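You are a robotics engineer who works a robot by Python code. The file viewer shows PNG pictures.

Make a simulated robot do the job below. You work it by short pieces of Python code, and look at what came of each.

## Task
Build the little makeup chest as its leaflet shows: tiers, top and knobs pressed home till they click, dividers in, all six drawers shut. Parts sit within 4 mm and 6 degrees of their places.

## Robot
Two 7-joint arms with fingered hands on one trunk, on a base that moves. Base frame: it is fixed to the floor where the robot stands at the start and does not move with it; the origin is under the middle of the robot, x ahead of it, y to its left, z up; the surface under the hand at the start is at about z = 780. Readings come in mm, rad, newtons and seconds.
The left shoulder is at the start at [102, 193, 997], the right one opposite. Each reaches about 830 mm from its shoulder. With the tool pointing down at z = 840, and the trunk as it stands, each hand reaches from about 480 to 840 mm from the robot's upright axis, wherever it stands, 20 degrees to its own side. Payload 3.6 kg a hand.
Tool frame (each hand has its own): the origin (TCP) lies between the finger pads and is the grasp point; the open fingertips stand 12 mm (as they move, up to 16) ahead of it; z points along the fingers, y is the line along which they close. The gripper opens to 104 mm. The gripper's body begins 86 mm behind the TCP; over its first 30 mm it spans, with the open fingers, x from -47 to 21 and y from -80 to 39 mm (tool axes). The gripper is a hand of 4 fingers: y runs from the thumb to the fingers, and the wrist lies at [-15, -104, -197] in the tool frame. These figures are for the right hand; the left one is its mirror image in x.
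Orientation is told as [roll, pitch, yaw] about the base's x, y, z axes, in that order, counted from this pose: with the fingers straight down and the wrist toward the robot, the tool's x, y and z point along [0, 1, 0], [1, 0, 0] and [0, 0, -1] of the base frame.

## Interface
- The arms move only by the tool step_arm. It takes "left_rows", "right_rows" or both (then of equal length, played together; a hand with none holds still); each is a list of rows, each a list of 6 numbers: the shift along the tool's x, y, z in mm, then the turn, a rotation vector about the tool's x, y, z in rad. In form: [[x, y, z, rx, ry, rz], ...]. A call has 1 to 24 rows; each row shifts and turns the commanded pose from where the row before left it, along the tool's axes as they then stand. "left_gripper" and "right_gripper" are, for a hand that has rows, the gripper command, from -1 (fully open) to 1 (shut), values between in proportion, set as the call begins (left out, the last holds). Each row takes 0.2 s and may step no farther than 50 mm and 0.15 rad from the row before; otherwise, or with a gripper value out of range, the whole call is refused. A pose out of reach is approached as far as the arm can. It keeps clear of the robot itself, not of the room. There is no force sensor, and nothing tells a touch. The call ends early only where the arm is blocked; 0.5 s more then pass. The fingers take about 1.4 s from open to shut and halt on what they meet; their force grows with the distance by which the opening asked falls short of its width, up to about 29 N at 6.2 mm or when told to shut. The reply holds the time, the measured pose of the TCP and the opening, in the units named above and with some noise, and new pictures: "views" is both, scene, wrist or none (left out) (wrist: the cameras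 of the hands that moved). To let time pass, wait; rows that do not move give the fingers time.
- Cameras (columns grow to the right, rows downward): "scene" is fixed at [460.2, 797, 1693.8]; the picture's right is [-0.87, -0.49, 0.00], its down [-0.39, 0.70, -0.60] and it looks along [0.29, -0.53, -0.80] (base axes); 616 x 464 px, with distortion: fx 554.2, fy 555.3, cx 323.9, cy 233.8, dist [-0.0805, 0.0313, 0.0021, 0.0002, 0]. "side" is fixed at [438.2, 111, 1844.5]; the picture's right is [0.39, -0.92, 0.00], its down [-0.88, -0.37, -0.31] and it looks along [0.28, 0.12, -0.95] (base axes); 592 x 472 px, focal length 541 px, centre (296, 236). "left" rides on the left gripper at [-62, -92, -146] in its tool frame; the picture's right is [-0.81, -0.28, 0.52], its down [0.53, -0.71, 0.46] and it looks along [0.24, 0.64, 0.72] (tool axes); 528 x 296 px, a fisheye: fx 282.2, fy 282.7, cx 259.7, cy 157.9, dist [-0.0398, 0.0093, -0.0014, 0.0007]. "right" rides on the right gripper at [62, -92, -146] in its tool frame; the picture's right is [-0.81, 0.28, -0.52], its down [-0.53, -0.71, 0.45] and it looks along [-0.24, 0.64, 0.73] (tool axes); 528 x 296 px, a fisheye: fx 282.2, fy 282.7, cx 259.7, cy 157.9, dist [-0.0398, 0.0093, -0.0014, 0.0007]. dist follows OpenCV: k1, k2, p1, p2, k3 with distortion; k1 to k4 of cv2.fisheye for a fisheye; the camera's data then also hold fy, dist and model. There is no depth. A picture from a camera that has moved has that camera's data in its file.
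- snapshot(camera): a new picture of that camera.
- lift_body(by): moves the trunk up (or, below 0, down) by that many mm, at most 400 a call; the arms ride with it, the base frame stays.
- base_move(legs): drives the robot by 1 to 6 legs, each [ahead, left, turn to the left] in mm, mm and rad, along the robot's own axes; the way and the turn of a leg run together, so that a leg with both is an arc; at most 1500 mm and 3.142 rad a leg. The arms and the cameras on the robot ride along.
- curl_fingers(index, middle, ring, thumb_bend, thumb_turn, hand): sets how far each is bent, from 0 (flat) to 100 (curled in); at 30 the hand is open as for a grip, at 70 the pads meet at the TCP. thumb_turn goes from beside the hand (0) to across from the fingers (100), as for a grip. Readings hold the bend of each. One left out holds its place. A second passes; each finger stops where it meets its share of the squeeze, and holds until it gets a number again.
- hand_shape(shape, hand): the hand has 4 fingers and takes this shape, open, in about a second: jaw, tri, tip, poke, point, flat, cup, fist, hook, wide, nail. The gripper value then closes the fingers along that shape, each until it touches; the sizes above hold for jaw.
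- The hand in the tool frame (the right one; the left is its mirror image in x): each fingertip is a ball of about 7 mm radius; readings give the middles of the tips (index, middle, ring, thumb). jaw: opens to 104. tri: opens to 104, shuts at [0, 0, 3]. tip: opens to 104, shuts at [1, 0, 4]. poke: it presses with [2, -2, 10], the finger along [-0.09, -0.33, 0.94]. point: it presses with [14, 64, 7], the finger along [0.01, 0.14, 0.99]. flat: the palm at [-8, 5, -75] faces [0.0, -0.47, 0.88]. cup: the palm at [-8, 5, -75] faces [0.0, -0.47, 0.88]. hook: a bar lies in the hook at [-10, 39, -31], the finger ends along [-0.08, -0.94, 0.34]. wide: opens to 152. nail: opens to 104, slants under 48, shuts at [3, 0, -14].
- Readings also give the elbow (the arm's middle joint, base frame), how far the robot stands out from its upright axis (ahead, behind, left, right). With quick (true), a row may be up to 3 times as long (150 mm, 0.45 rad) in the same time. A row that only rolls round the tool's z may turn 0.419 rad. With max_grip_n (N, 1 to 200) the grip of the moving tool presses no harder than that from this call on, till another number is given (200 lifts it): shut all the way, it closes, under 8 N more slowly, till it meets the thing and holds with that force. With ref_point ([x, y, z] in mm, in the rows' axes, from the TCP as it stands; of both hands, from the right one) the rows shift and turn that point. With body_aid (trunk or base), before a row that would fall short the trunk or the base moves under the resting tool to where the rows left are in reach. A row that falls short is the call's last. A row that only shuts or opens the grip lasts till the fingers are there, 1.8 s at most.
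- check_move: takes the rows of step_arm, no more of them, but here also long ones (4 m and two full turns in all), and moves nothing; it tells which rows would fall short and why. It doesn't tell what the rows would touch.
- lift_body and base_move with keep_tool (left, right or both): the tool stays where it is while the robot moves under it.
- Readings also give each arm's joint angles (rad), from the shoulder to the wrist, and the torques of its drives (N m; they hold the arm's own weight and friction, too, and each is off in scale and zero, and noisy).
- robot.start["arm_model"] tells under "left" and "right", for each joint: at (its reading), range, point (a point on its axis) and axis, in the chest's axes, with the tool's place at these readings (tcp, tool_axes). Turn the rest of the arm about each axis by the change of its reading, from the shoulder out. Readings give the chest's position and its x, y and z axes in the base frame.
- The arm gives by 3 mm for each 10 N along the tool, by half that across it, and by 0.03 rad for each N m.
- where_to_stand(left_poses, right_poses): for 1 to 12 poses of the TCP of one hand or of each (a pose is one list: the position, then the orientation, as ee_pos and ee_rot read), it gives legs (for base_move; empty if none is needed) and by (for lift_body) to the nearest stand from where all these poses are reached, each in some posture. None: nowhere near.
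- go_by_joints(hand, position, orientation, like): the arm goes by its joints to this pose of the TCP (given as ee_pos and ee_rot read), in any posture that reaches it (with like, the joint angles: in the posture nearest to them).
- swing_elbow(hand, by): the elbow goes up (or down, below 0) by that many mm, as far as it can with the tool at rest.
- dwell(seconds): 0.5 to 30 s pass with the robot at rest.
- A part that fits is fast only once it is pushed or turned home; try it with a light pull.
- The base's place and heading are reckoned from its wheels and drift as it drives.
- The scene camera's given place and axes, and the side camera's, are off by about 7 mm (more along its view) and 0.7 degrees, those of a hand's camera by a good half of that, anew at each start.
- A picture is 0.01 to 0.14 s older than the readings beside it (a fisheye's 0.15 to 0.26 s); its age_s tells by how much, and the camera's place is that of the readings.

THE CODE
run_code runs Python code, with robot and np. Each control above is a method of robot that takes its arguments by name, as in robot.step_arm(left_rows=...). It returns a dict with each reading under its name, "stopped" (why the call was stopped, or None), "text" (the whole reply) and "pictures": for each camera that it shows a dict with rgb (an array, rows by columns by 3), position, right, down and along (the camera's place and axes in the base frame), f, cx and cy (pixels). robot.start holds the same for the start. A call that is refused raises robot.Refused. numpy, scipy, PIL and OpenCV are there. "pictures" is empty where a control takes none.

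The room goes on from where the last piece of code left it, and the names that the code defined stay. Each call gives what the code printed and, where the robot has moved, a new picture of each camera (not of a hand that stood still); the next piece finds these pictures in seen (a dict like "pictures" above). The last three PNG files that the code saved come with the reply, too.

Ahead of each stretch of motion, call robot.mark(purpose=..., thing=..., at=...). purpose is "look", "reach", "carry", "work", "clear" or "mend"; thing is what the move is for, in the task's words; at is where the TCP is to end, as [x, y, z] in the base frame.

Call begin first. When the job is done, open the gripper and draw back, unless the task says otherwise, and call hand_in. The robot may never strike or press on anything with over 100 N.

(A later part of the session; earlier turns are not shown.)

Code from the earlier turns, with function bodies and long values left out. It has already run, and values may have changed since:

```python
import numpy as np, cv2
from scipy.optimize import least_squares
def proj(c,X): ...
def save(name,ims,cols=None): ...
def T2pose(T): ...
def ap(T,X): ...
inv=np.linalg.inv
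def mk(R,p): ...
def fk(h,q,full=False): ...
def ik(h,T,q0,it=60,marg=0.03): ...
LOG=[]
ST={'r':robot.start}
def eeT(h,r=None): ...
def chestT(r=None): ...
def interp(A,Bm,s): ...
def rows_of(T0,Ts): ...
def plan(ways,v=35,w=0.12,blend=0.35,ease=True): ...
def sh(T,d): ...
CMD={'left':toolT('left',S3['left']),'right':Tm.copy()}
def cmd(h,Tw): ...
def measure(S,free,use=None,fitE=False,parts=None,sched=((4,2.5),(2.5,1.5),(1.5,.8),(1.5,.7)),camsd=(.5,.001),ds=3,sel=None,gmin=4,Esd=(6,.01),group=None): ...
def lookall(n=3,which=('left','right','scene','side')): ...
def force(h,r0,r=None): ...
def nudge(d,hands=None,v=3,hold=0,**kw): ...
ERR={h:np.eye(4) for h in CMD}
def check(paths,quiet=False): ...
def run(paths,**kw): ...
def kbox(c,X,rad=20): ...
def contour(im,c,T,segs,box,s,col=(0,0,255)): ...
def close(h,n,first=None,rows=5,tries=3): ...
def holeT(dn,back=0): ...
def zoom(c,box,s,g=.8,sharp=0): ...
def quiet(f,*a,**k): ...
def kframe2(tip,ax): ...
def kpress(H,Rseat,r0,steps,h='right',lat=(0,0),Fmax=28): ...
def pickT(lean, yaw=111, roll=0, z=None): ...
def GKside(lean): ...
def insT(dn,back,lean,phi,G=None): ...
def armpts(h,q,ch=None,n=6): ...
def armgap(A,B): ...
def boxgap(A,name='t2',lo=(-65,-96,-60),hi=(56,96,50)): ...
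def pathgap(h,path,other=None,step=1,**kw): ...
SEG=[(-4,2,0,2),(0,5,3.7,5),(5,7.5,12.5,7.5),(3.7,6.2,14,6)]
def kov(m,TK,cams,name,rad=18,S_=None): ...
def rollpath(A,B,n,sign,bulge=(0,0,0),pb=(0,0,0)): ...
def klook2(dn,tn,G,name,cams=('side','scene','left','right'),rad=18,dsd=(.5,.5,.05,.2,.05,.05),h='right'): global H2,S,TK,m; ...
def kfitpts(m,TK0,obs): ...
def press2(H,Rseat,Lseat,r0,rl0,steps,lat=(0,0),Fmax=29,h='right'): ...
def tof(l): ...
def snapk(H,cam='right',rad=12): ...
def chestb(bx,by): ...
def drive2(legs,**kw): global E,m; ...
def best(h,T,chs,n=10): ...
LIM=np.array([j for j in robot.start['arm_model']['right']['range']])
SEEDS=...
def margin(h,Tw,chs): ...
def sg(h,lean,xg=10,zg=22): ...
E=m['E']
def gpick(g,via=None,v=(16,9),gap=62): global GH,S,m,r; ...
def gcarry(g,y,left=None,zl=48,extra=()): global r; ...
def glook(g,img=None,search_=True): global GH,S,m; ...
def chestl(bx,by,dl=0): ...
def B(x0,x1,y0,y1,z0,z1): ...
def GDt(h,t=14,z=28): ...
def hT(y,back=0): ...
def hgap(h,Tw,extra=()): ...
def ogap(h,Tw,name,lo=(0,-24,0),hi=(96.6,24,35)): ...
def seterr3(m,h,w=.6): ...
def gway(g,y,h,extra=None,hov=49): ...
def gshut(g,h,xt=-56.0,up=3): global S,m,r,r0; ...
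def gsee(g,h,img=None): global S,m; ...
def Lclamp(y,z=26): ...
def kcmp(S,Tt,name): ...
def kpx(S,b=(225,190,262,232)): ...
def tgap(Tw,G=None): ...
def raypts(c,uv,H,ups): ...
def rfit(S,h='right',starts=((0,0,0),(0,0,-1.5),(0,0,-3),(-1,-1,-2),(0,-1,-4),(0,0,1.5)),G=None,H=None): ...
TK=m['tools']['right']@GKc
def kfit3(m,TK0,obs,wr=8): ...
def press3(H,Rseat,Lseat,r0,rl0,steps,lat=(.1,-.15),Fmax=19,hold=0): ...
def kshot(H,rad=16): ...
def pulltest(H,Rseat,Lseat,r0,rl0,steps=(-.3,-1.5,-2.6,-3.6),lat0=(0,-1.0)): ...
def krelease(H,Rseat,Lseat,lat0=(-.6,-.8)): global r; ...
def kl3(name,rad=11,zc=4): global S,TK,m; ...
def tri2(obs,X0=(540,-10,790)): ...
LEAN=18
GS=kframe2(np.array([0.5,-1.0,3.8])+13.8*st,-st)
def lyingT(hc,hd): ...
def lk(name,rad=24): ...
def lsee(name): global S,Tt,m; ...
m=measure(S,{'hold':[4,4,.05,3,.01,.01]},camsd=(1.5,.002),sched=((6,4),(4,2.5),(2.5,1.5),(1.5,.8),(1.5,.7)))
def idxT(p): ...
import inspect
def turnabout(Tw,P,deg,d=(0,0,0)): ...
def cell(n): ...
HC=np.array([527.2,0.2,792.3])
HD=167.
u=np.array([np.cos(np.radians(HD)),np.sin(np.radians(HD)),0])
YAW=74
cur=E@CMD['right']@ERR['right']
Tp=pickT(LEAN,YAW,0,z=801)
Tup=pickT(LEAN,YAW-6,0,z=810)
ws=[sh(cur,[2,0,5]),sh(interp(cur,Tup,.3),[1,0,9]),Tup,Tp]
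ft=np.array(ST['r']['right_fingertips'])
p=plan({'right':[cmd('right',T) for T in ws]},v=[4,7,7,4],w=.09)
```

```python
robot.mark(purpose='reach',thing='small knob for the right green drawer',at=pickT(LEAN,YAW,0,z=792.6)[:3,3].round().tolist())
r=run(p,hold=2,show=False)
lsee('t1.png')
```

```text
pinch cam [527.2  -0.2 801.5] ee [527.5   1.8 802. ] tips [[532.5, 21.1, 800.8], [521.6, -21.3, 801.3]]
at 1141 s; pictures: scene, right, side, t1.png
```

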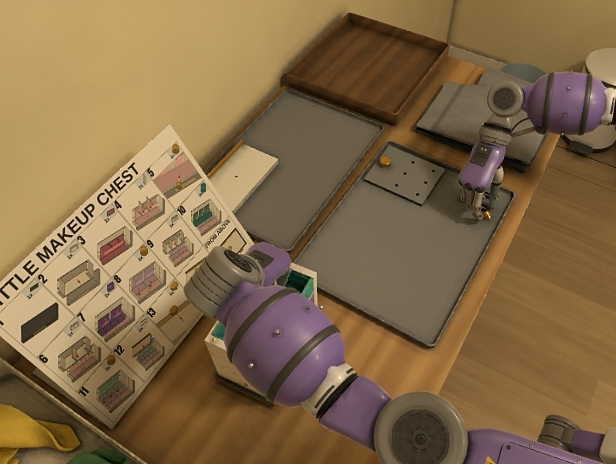

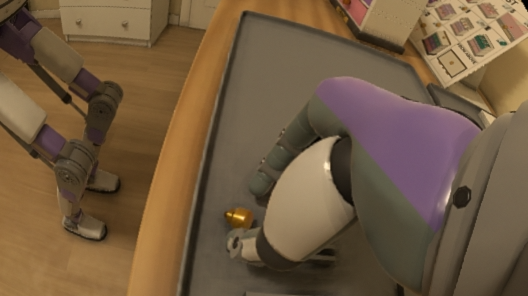

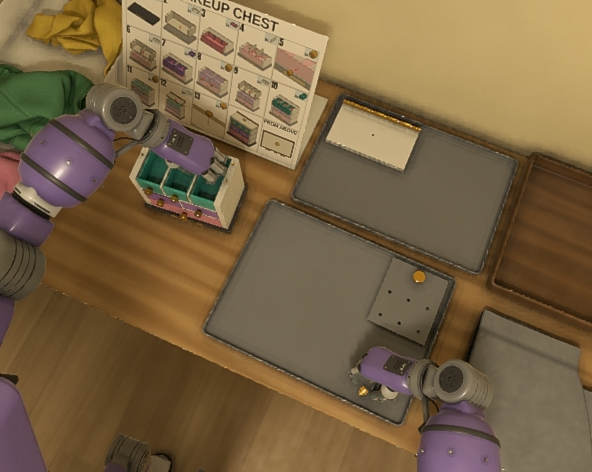

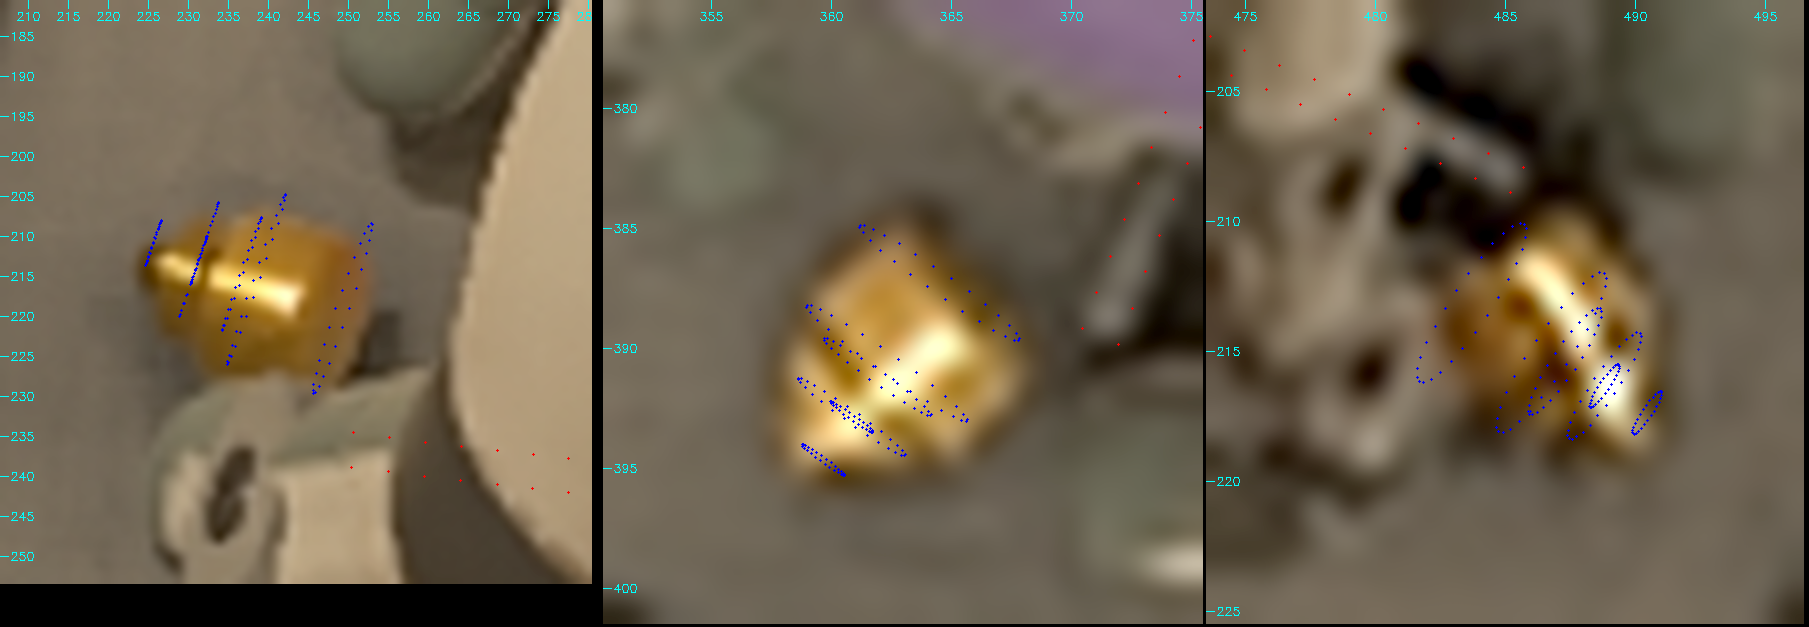

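```python
r0=ST['r']
r=nudge([0,-.8,-8.3],['right'],v=2.5,hold=2,show=False); print(force('right',r0),r['right_fingertips'])
lsee('t2.png')
```

```text
[ 0.34 -0.33 -0.16] [[1.1, 21.0, 4.2], [-9.1, -4.2, -47.2], [-24.5, -6.8, -55.1], [-0.1, -22.8, 3.6]]
pinch cam [526.9  -0.5 793.1] ee [527.6   1.  793.4] tips [[532.3, 20.9, 792.4], [521.3, -21.6, 792.9]]
at 1142 s; pictures: scene, right, side, t2.png
```

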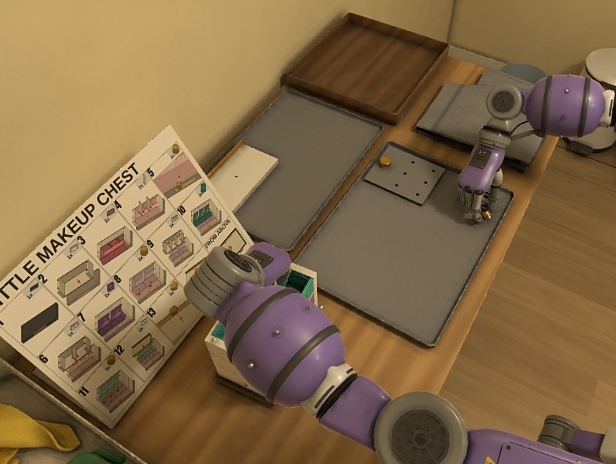

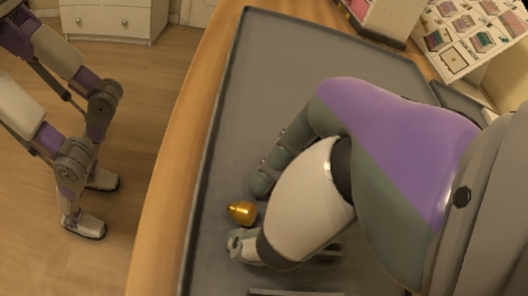

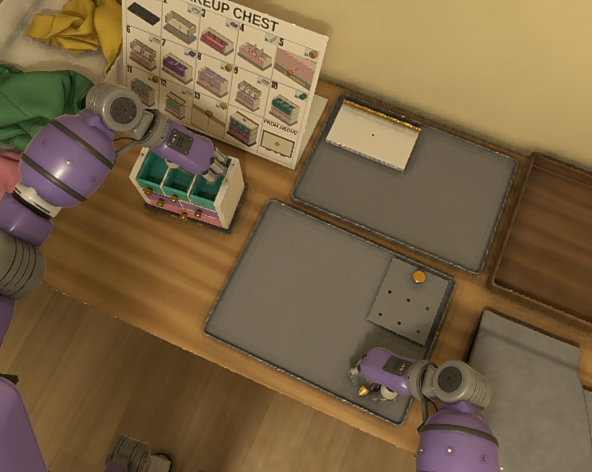

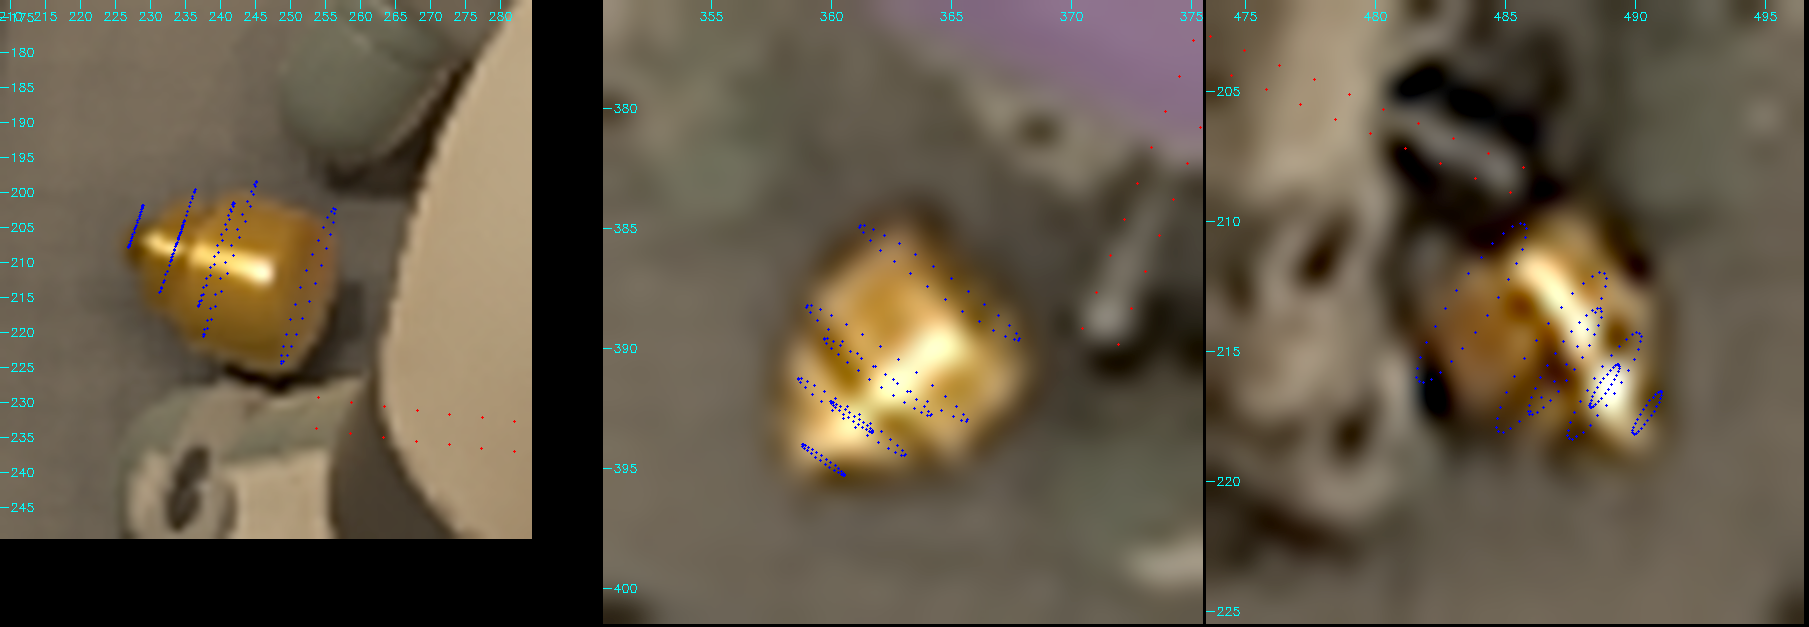

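```python
r=nudge([0.2,-.2,-1.7],['right'],v=1.7,hold=1,show=False); print(force('right',r0),r['right_fingertips'])
lsee('t1.png')
```

```text
[ 0.16  0.07 -3.99] [[1.1, 21.0, 4.2], [-9.1, -4.2, -47.2], [-24.5, -6.8, -55.1], [-0.1, -22.8, 3.6]]
pinch cam [527.7  -0.3 792.5] ee [526.5   1.1 792.7] tips [[533.1, 21.1, 791.8], [522.0, -21.3, 792.2]]
at 1143 s; pictures: scene, side, t1.png
```

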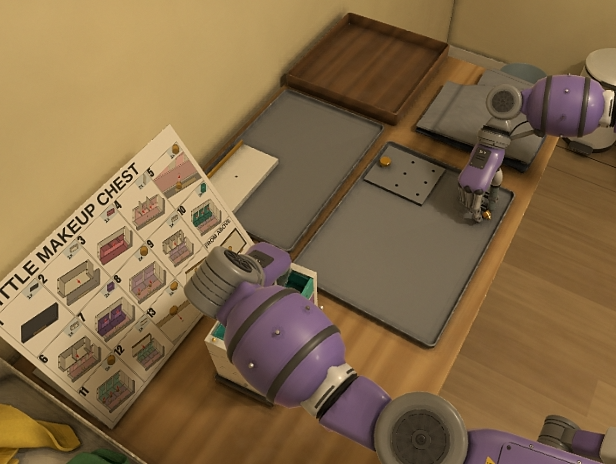

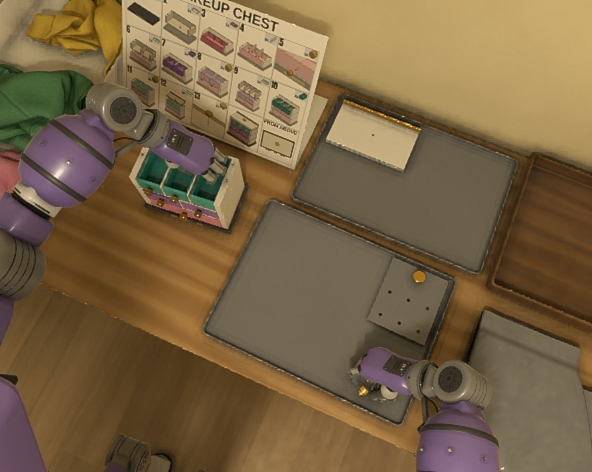

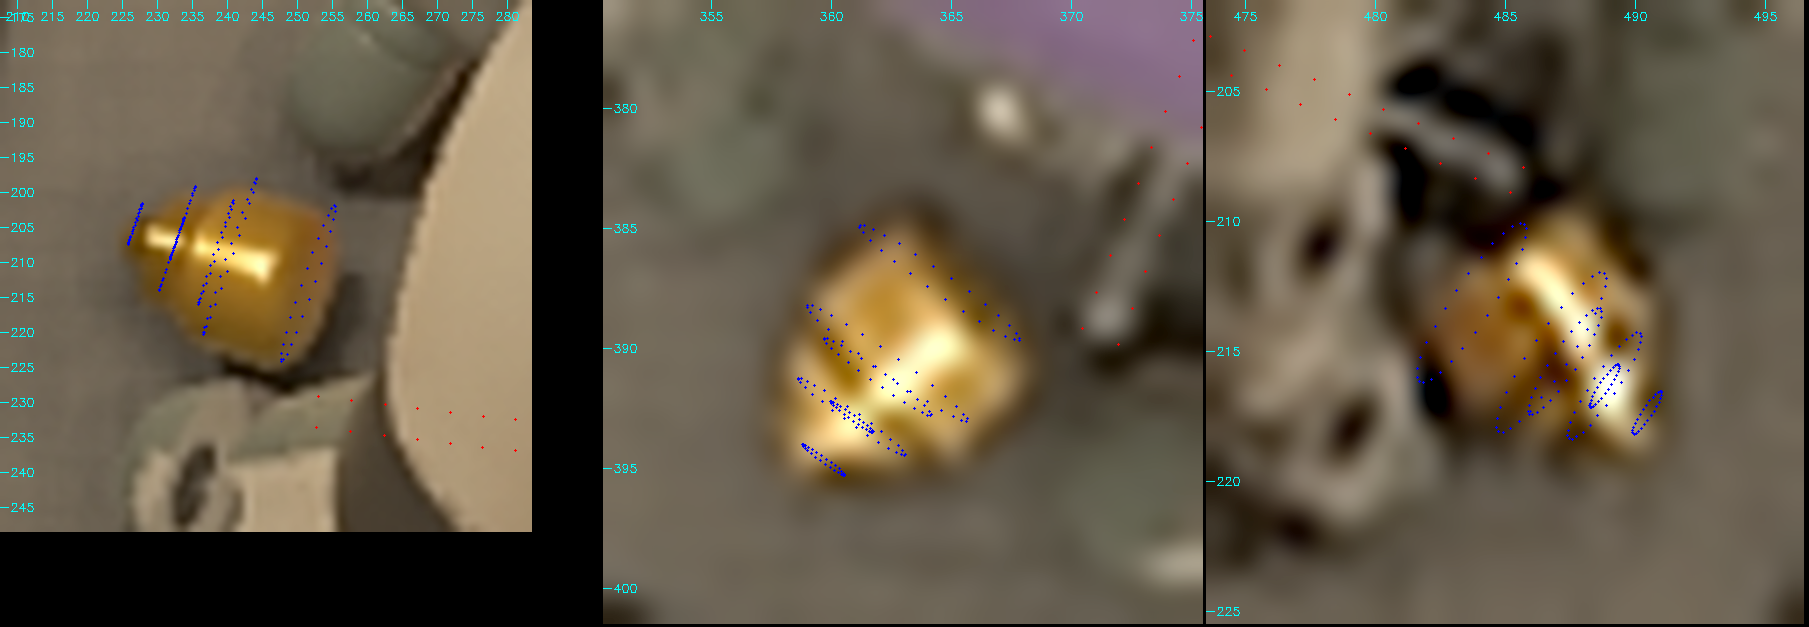

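```python
r=close('right',7,first=[-.3,.1,.7],rows=8); print(force('right',r0))
lsee('t2.png')
```

```text
gap 8.3 [[1.7, 8.8, 3.8], [-8.4, -2.7, -55.2], [-24.8, -6.0, -63.5], [1.6, -15.0, 2.6]]
[ 0.05  0.1  -3.29]
pinch cam [527.4  -2.2 792.6] ee [529.2  -0.2 794.1] tips [[529.0, 7.6, 792.6], [522.7, -15.4, 793.8]]
at 1145 s; pictures: scene, right, side, t2.png
```

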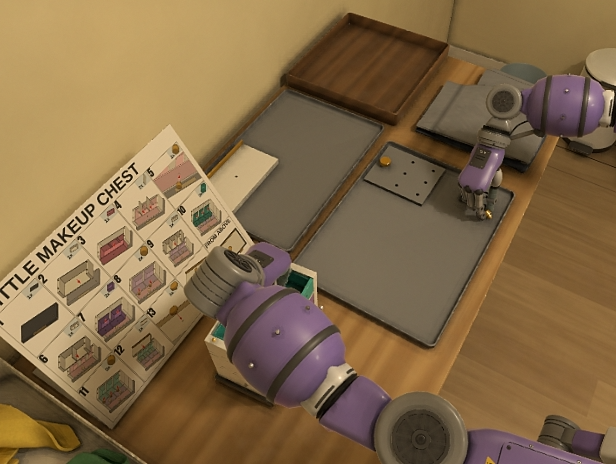

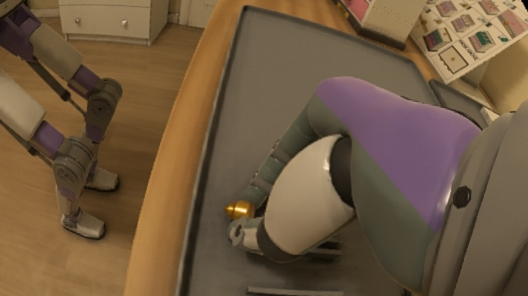

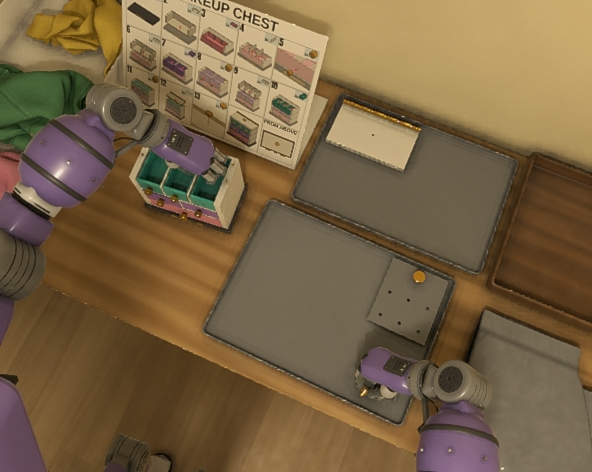

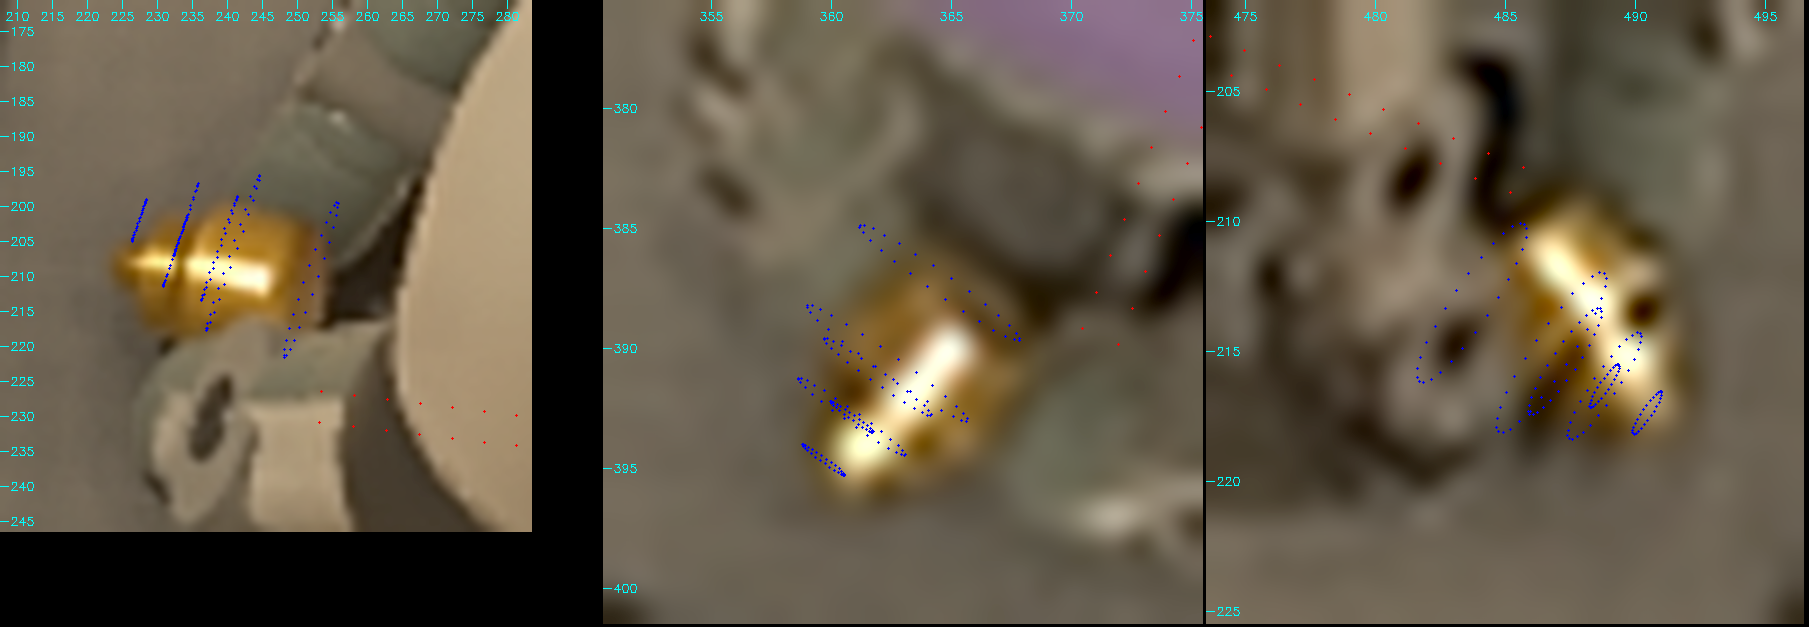

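```python
C=CMD['right']
robot.mark(purpose='carry',thing='small knob for the right green drawer',at=insT('g3',0,LEAN,70,GS)[:3,3].round().tolist())
r=run(plan({'right':[sh(C,[0,0,8]),sh(C,[0,6,45])]},v=[4,14]),hold=2,max_grip_n=8,show=False); print(r['right_finger_gap'],r['right_fingertips'])
S=lookall(8); m=quiet(measure,S,{},camsd=(1.5,.002)); Tt=m['tools']['right']
a=np.radians(LEAN); st=np.array([np.cos(a),0,np.sin(a)])
ft=np.array(r['right_fingertips']); pc=(ft[0]+ft[3])/2; print(pc)
GS=kframe2(pc+[0,1,0]+13.8*(st+[0,-.15,0])/1.011,-(st+[0,-.15,0])/1.011)
ims=[]
for k in('right','side','scene'):
    c=m['cams'][k]; b=kbox(c,ap(Tt@GS,[0,0,5]),20); s_=int(600/(b[2]-b[0])); im=zoom(S[k],b,s_,.8,.5); contour(im,c,Tt@GS,SEG[:3],b,s_); ims.append(im)
save('t1.png',ims,3)
```

```text
10.3 [[1.1, 10.1, 4.8], [-8.4, -2.7, -55.2], [-25.4, -6.2, -64.0], [0.2, -14.4, 3.0]]
[ 0.65 -2.15  3.9 ]
at 1147 s; pictures: scene, right, side, t1.png
```

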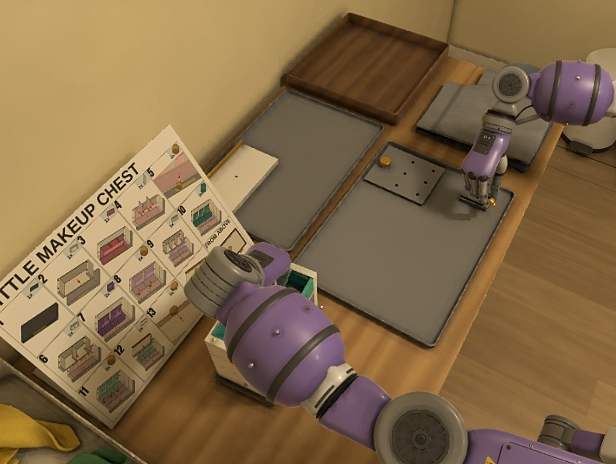

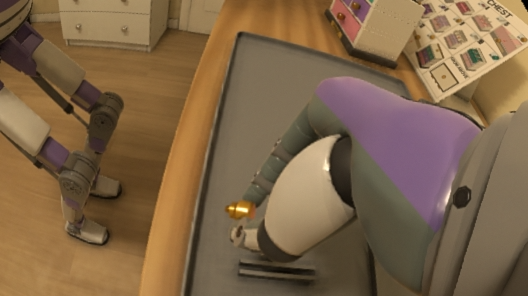

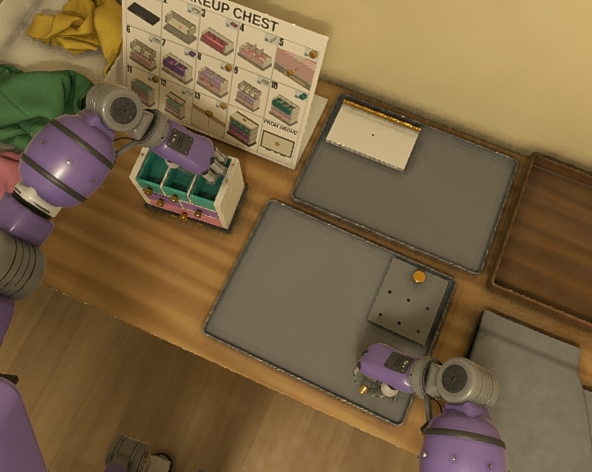

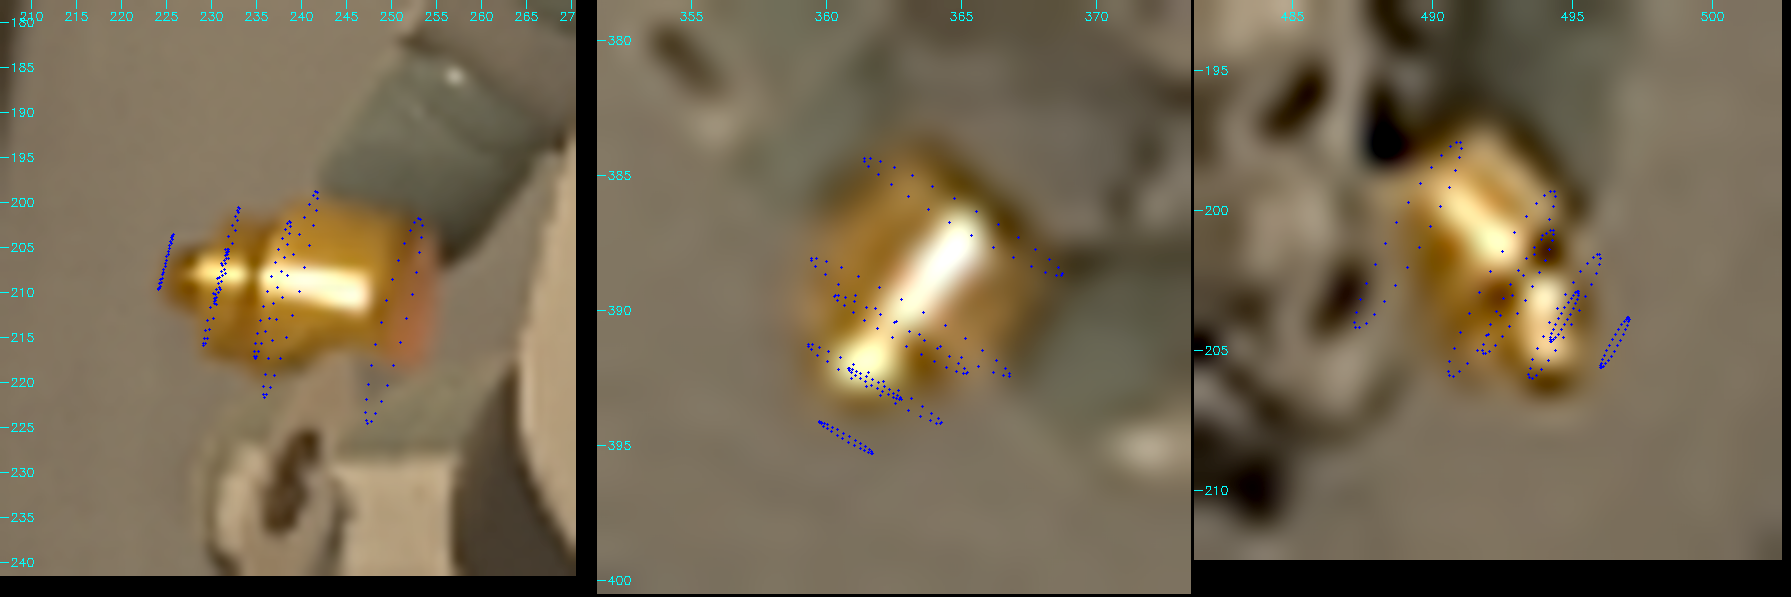

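```python
Sx=S; mx=m
def goldmask(c):
    im=(c['frgb'] if 'frgb' in c else c['rgb']).astype(float)
    return im
ims=[];ims2=[]
for tilt in (0,15,30):
    a=np.radians(LEAN+tilt); st=np.array([np.cos(a),0,np.sin(a)]); d=st+[0,-.15,0]; d/=np.linalg.norm(d)
    G=kframe2(pc+[0,.7,0]+12.8*d,-d)
    for k in('right','side','scene'):
        c=m['cams'][k]; b=kbox(c,ap(Tt@GS,[0,0,5]),16); s_=int(420/(b[2]-b[0])); im=zoom(S[k],b,s_,.8,.5); contour(im,c,Tt@G,SEG[:3],b,s_); ims.append(im)
save('t2.png',ims,3)
print(SEG)
```

```text
[(-4, 2, 0, 2), (0, 5, 3.7, 5), (5, 7.5, 12.5, 7.5), (3.7, 6.2, 14, 6)]
at 1147 s; pictures: t2.png
```

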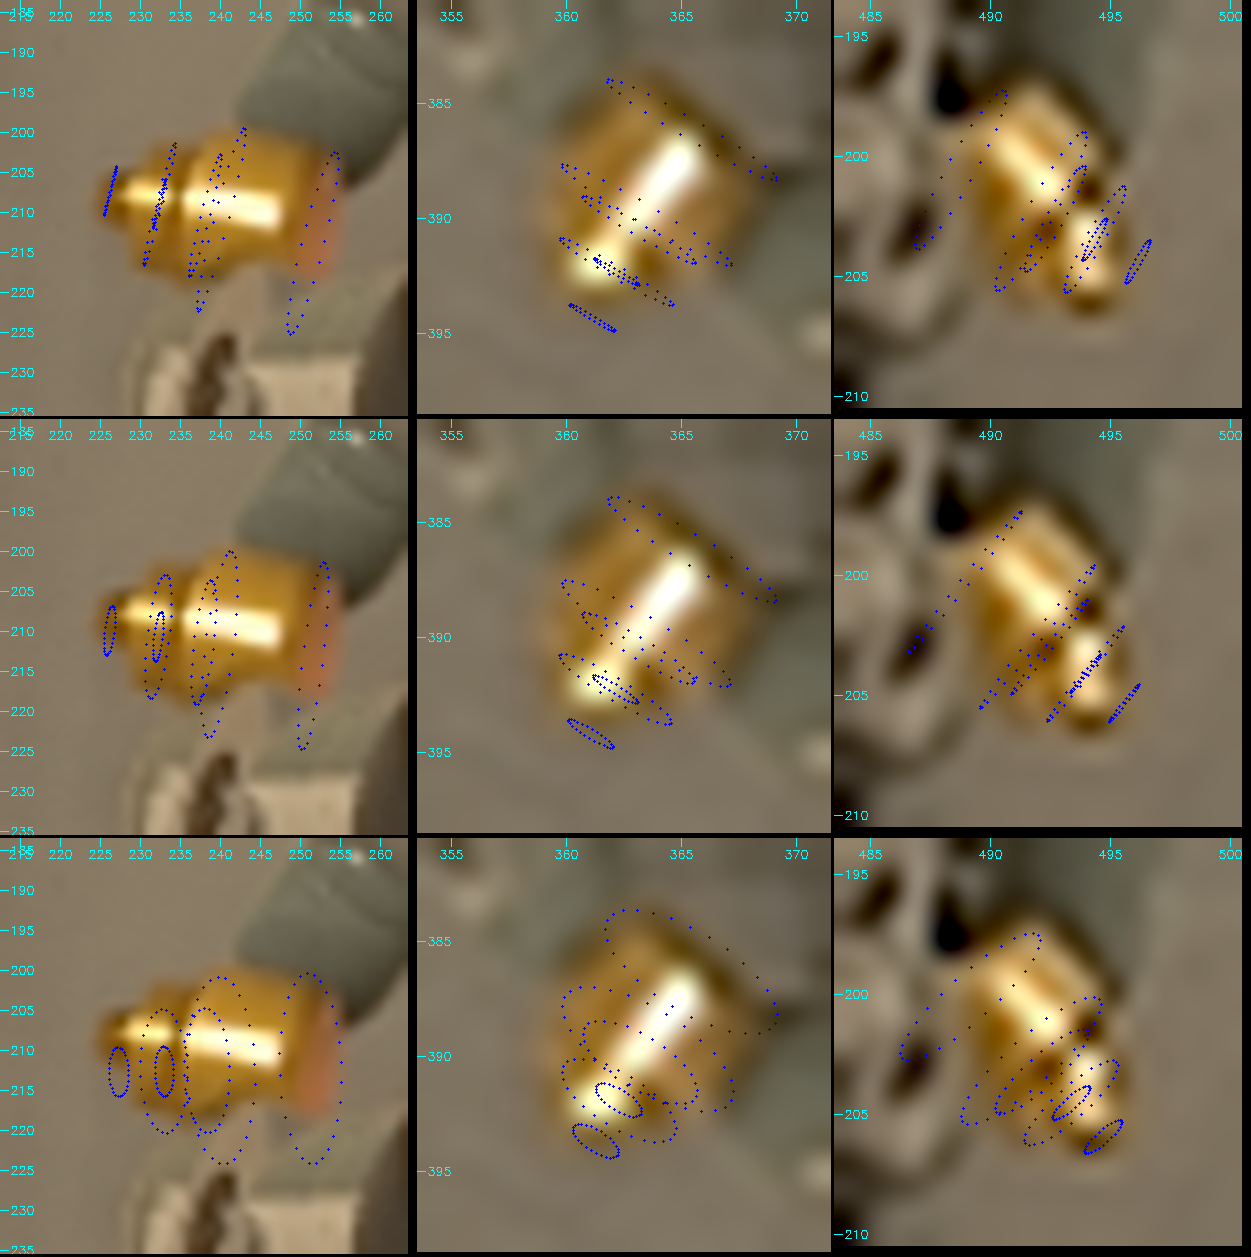

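```python
def Gof(x):
    a=np.radians(x[3]); d=np.array([np.cos(a),x[4],np.sin(a)]); d/=np.linalg.norm(d)
    return kframe2(np.array(x[:3])+12.8*d,-d)
def rs(x):
    G=Gof(x); T=Tt@G; o=[]
    cr=m['cams']['right']
    for z,uv in((-4,[225.8,208.2]),(12.8,[251.5,211.5])): o+=list(np.ravel(proj(cr,ap(T,[0,0,z])[None]))-uv)
    los=ap(T,[0,0,12.8])-np.array(cr['position'],float); los/=np.linalg.norm(los); o.append(15*(-los@T[:3,2]-.3))
    T2_=sh(T,x[5:8])
    for k,ob in(('scene',((8.8,[491.6,200.3]),(-4,[494.4,205.8]))),('side',((8.8,[363.8,387.6]),(-4,[361.2,393.0])))):
        for z,uv in ob: o+=list(1.5*(np.ravel(proj(m['cams'][k],ap(T2_,[0,0,z])[None]))-uv))
    return np.r_[o,.7*(x[:3]-pc-[0,.7,0]),.3*x[5:8]]
f=least_squares(rs,np.r_[pc,45,0,0,0,0]); print(f.x.round(2),f.fun.round(1))
GS=Gof(f.x); print(GS.round(2))
ims=[]
for k in('right','side','scene'):
    c=m['cams'][k]; b=kbox(c,ap(Tt@GS,[0,0,5]),16); s_=int(560/(b[2]-b[0])); im=zoom(S[k],b,s_,.8,.5); contour(im,c,sh(Tt@GS,f.x[5:8]*(k!='right')),SEG[:3],b,s_); ims.append(im)
save('t1.png',ims,3)
qa=np.array(ST['r']['right_joint angles']); ch=chestT(); print(qa)
ql=np.array(ST['r']['left_joint angles'])
ERR['right']=np.eye(4)
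for phi in(30,45,60,70,80,90,105):
    T=insT('g3',0,LEAN,phi,GS); q,e=ik('right',inv(ch)@cmd('right',T),np.array([1.79,.36,-1.1,1.39,1.34,-1.25,2.67]))
    print(phi,T[:3,2].round(2),q.round(2),round(e,3),'tgap',tgap(T),'arm',armgap(armpts('left',ql),armpts('right',q)))
print(LIM)
```

```text
[ 1.76 -0.99  3.43 42.95 -0.05  0.85 -0.23  1.94] [ 0.7  0.3 -0.4  0.   0.1 -1.5  0.6  0.8 -0.5  1.   0.2 -1.   0.4  0.8  0.3 -0.3  0.3 -0.1  0.6]
[[-0.68  0.03 -0.73  8.2 ]
 [ 0.    1.    0.05 -1.4 ]
 [ 0.73  0.03 -0.68  9.42]
 [ 0.    0.    0.    1.  ]]
[ 1.81  1.21 -1.35  1.42  2.18 -1.43 -1.07]
30 [ 0.66  0.37 -0.66] [ 1.73 -0.04 -1.07  1.4   0.37 -1.92  2.94] 0.0 tgap 1 arm (35, 20, 20)
45 [ 0.65  0.54 -0.54] [ 1.58  0.01 -0.86  1.53  0.37 -1.82  2.95] 0.0 tgap 1 arm (35, 20, 20)
60 [ 0.64  0.67 -0.38] [ 1.44  0.02 -0.67  1.63  0.41 -1.7   2.94] 0.0 tgap 1 arm (35, 20, 20)
70 [ 0.63  0.73 -0.27] [ 1.35  0.03 -0.58  1.67  0.47 -1.6   2.93] 0.0 tgap 1 arm (35, 20, 20)
80 [ 0.63  0.77 -0.13] [ 1.27  0.05 -0.5   1.69  0.57 -1.48  2.93] 0.0 tgap 1 arm (35, 20, 20)
90 [ 0.63  0.78 -0.01] [ 1.21  0.08 -0.46  1.7   0.69 -1.34  2.94] 0.0 tgap 1 arm (35, 20, 20)
105 [0.63 0.75 0.2 ] [ 1.16  0.18 -0.5   1.67  0.94 -1.04  2.96] 0.0 tgap 1 arm (35, 20, 20)
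[[-1.15  2.97]
 [-0.4   2.57]
 [-2.57  2.57]
 [ 0.03  2.51]
 [-2.86  2.86]
 [-2.01  2.01]
 [-3.    3.  ]]
at 1147 s; pictures: t1.png
```

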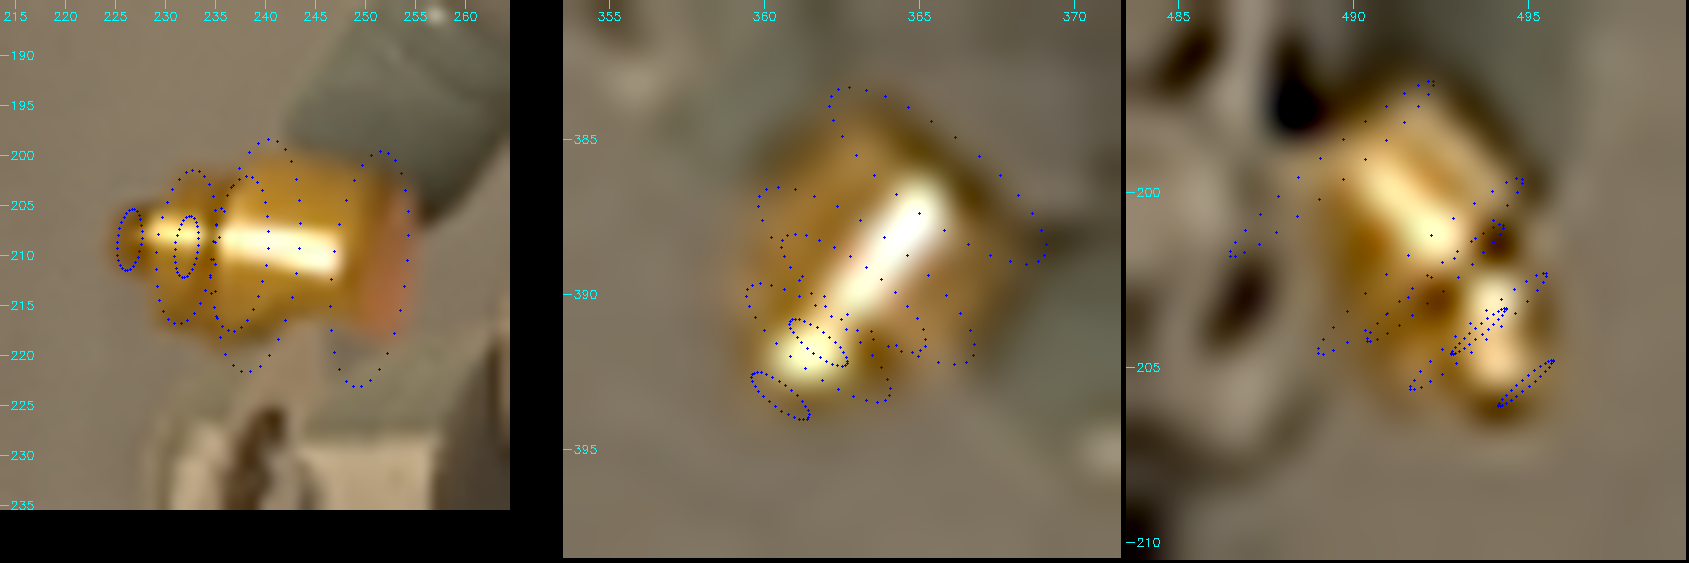

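```python
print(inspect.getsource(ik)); print(len(SEEDS))
for phi in range(-180,180,20):
    T=insT('g3',0,LEAN,phi,GS); sols=[]
    for s in list(SEEDS)+[qa,np.array([1.79,.36,-1.1,1.39,1.34,-1.25,2.67])]:
        q,e=ik('right',inv(ch)@cmd('right',T),np.array(s),it=60)
        if e<.02:
            mg=np.minimum(q-LIM[:,0],LIM[:,1]-q); A=armpts('right',q)
            sols.append((round(mg.min(),2),q.round(2).tolist(),'arm',armgap(armpts('left',ql),A)[0],'tab',round((A[:,2]-A[:,3]).min()-783)))
    sols.sort(key=lambda s:-s[0]); print(phi,'y',T[:3,1].round(2),'z',T[:3,2].round(2),'tgap',tgap(T),sols[:1])
```

```text
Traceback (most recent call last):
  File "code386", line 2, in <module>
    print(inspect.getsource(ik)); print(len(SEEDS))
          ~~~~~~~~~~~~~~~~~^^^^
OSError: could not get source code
at 1147 s; pictures: none, as the robot has not moved
```

```python
for phi in range(-180,180,20):
    T=insT('g3',0,LEAN,phi,GS); sols=[]
    for s in list(SEEDS)+[qa,np.array([1.79,.36,-1.1,1.39,1.34,-1.25,2.67])]:
        q,e=ik('right',inv(ch)@cmd('right',T),np.array(s),it=60)
        if e<.02:
            mg=np.minimum(q-LIM[:,0],LIM[:,1]-q); A=armpts('right',q)
            sols.append((round(mg.min(),2),q.round(2).tolist(),'arm',armgap(armpts('left',ql),A)[0],'tab',round((A[:,2]-A[:,3]).min()-783)))
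    sols.sort(key=lambda s:-s[0]); print(phi,'y',T[:3,1].round(2),'z',T[:3,2].round(2),'tgap',tgap(T),sols[:1])
```

```text
-180 y [-0.11  0.99  0.12] z [ 0.68 -0.01  0.73] tgap 1 [(np.float64(0.57), [1.54, 0.17, -1.73, 0.98, -1.9, -1.24, 1.02], 'arm', 34, 'tab', -72)]
-160 y [-0.11  0.89  0.44] z [ 0.7  -0.25  0.67] tgap 1 [(np.float64(0.35), [1.42, -0.05, -1.56, 0.68, -1.95, -1.45, 1.25], 'arm', 34, 'tab', -94)]
-140 y [-0.09  0.7   0.71] z [ 0.71 -0.45  0.54] tgap 1 [(np.float64(0.03), [1.39, -0.37, -1.33, 0.2, 1.16, 1.65, -1.56], 'arm', 35, 'tab', -94)]
-120 y [-0.08  0.43  0.9 ] z [ 0.72 -0.6   0.35] tgap 1 []
-100 y [-0.05  0.12  0.99] z [ 0.73 -0.67  0.12] tgap 1 []
-80 y [-0.03 -0.21  0.98] z [ 0.73 -0.67 -0.12] tgap 1 []
-60 y [-0.01 -0.52  0.86] z [ 0.72 -0.6  -0.35] tgap 1 []
-40 y [ 0.01 -0.77  0.64] z [ 0.71 -0.45 -0.54] tgap 1 []
-20 y [ 0.02 -0.93  0.36] z [ 0.7  -0.24 -0.67] tgap 1 []
0 y [ 0.02 -1.    0.02] z [ 0.68  0.   -0.73] tgap 1 [(np.float64(0.04), [2.05, -0.23, -1.63, 1.07, 0.66, -1.97, 2.96], 'arm', -18, 'tab', 110)]
20 y [ 0.02 -0.95 -0.33] z [ 0.66  0.25 -0.7 ] tgap 1 [(np.float64(0.08), [2.43, -0.13, -2.05, 1.3, 1.33, -1.46, -2.92], 'arm', 14, 'tab', 103)]
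40 y [ 0.01 -0.77 -0.64] z [ 0.65  0.49 -0.58] tgap 1 [(np.float64(0.23), [2.41, 0.1, -1.97, 1.5, 1.29, -1.21, -2.77], 'arm', 35, 'tab', 90)]
60 y [-0.01 -0.49 -0.87] z [ 0.64  0.67 -0.38] tgap 1 [(np.float64(0.37), [2.38, 0.29, -1.96, 1.63, 1.25, -0.89, -2.63], 'arm', 35, 'tab', 79)]
80 y [-0.04 -0.14 -0.99] z [ 0.63  0.77 -0.13] tgap 1 [(np.float64(0.46), [2.4, 0.39, -2.11, 1.69, 1.14, -0.43, -2.37], 'arm', 35, 'tab', 70)]
100 y [-0.06  0.22 -0.97] z [0.63 0.77 0.13] tgap 1 [(np.float64(0.69), [2.11, 0.55, -1.88, 1.68, 0.9, -0.22, -2.27], 'arm', 35, 'tab', 58)]
120 y [-0.09  0.55 -0.83] z [0.64 0.67 0.38] tgap 0 [(np.float64(0.91), [1.62, 0.57, -1.38, 1.6, -1.35, 0.13, -0.23], 'arm', 34, 'tab', 52)]
140 y [-0.1   0.81 -0.57] z [0.65 0.49 0.58] tgap 1 [(np.float64(0.87), [1.39, 0.47, -1.19, 1.45, 0.12, 0.3, -1.72], 'arm', 34, 'tab', 28)]
160 y [-0.11  0.96 -0.24] z [0.66 0.25 0.7 ] tgap 1 [(np.float64(0.77), [1.61, 0.36, -1.7, 1.24, -2.01, -0.88, 0.87], 'arm', 34, 'tab', -28)]
at 1147 s; pictures: none, as the robot has not moved
```

```python
PHI=72; GKc=GS.copy(); H=holeT('g3')
cur=E@CMD['right']; Ti=insT('g3',13,LEAN,PHI,GS); Tpre=sh(Ti,[-20,-8,3])
qb,e=ik('right',inv(ch)@cmd('right',Tpre),np.array([2.3,.35,-1.95,1.66,1.2,-.65,-2.5])); print(qb,e)
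ws=[]
for s in np.linspace(0,1,9)[1:]:
    T=E@ch@fk('right',qa*(1-s)+qb*s); P=cur[:3,3]*(1-s)+Tpre[:3,3]*s+np.sin(np.pi*s)*np.array([-10,0,15]); print(T[:3,3].round(),P.round(),T[:3,2])
    ws.append(mk(T[:3,:3],P))
ws[-1]=Tpre
pr=plan({'right':[cmd('right',T) for T in ws+[Ti]]},v=[32]*8+[9],w=.13,blend=.5)['right']; n=len(pr); print(n)
print(check({'right':pr})); pathgap('right',pr,step=2,name='t3',lo=(-53,-96,-103))
print([tgap(E@T) for T in pr])
o=robot.check_move(right_rows=rows_of(CMD['right'],pr[1::2]+[sh(Ti,[26,2,0])])); print(o['text'])
```

```text
[ 2.37  0.44 -1.98  1.84  1.09 -0.73 -2.41] 0.00022780291553281065
[562.  36. 824.] [544.  54. 856.] [-0.1  -0.07 -0.99]
[598.  69. 816.] [558. 103. 870.] [ 0.15 -0.16 -0.98]
[634. 109. 819.] [573. 151. 882.] [ 0.4  -0.17 -0.9 ]
[665. 156. 832.] [589. 200. 892.] [ 0.63 -0.09 -0.77]
[687. 210. 851.] [607. 249. 899.] [ 0.79  0.07 -0.61]
[697. 271. 874.] [627. 297. 905.] [ 0.85  0.28 -0.45]
[691. 334. 895.] [647. 346. 909.] [ 0.79  0.52 -0.32]
[668. 395. 912.] [668. 395. 912.] [ 0.63  0.74 -0.24]
28
28 rows: every row is in reach
True
0 [533.0, 15.0, 845.0] chest (324, 16) arm (275, 0, 0) table 44 q [1.8, 1.2, -1.3, 1.5, 2.1, -1.4, -1.1]
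2 [544.0, 52.0, 856.0] chest (285, 16) arm (275, 0, 0) table 55 q [1.9, 1.2, -1.3, 1.6, 2.0, -1.4, -1.1]
4 [554.0, 87.0, 866.0] chest (253, 16) arm (275, 0, 0) table 65 q [1.9, 1.1, -1.3, 1.7, 1.9, -1.4, -1.2]
6 [564.0, 121.0, 875.0] chest (227, 16) arm (270, 16, 16) table 74 q [1.9, 1.0, -1.3, 1.8, 1.8, -1.3, -1.2]
8 [574.0, 154.0, 882.0] chest (208, 16) arm (252, 16, 16) table 81 q [2.0, 1.0, -1.3, 1.9, 1.7, -1.3, -1.3]
10 [585.0, 185.0, 889.0] chest (188, 19) arm (237, 16, 16) table 88 q [2.0, 0.9, -1.4, 2.0, 1.6, -1.3, -1.4]
12 [596.0, 217.0, 894.0] chest (168, 19) arm (220, 19, 16) table 88 q [2.0, 0.8, -1.4, 2.0, 1.5, -1.3, -1.5]
14 [607.0, 247.0, 899.0] chest (140, 20) arm (191, 20, 19) table 87 q [2.0, 0.8, -1.4, 2.0, 1.3, -1.3, -1.6]
16 [619.0, 277.0, 903.0] chest (110, 20) arm (162, 20, 19) table 84 q [2.0, 0.7, -1.5, 2.0, 1.2, -1.3, -1.8]
18 [631.0, 307.0, 906.0] chest (82, 20) arm (134, 20, 19) table 81 q [2.0, 0.7, -1.5, 2.0, 1.2, -1.2, -1.9]
20 [643.0, 337.0, 908.0] chest (57, 20) arm (109, 20, 19) table 79 q [2.1, 0.6, -1.5, 2.0, 1.1, -1.1, -2.1]
22 [656.0, 366.0, 910.0] chest (39, 20) arm (86, 20, 19) table 77 q [2.1, 0.6, -1.6, 1.9, 1.0, -1.1, -2.4]
24 [669.0, 392.0, 911.0] chest (24, 20) arm (68, 20, 19) table 77 q [2.1, 0.5, -1.6, 1.8, 1.0, -1.0, -2.6]
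26 [685.0, 401.0, 909.0] chest (8, 20) arm (51, 20, 20) table 75 q [2.1, 0.5, -1.6, 1.8, 1.0, -1.0, -2.6]
27 [688.0, 403.0, 909.0] chest (4, 20) arm (47, 20, 20) table 74 q [2.1, 0.5, -1.6, 1.7, 1.0, -1.0, -2.7]
[344, 327, 307, 288, 271, 256, 243, 229, 215, 203, 192, 182, 172, 162, 152, 138, 122, 107, 92, 78, 66, 55, 48, 41, 34, 26, 18, 14]
every row is in reach
right fingertips at the last pose, as now bent (base frame): [[716.0, 405.0, 898.0], [672.0, 372.0, 923.0], [654.0, 377.0, 925.0], [715.0, 413.0, 922.0]]
at 1147 s; pictures: scene, side
```

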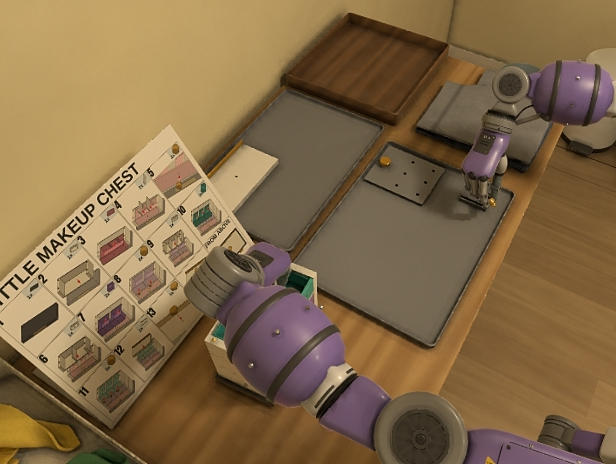

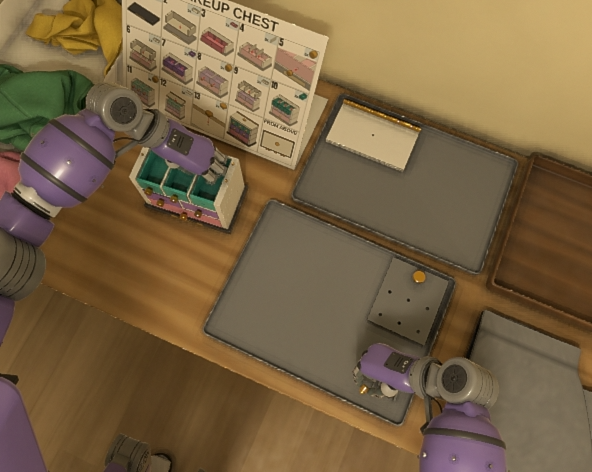

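```python
r=run({'right':pr},hold=2,show=False); print(r['right_finger_gap'],r['right_fingertips'],r['right_joint angles'])
kl3('t2.png',rad=16,zc=10)
print((inv(H)@TK)[:3,2])
```

```text
7.2 [[0.7, 10.9, 4.6], [-8.4, -2.7, -55.2], [-24.9, -5.7, -61.6], [1.3, -15.2, 2.9]] [2.089, 0.45, -1.642, 1.74, 1.049, -0.934, -2.634]
tip (up,left,out) [-1.66  1.32  9.23] ee [-0.89  1.71 10.43]
[ 0. -0.  1.]
at 1153 s; pictures: scene, right, side, t2.png
```

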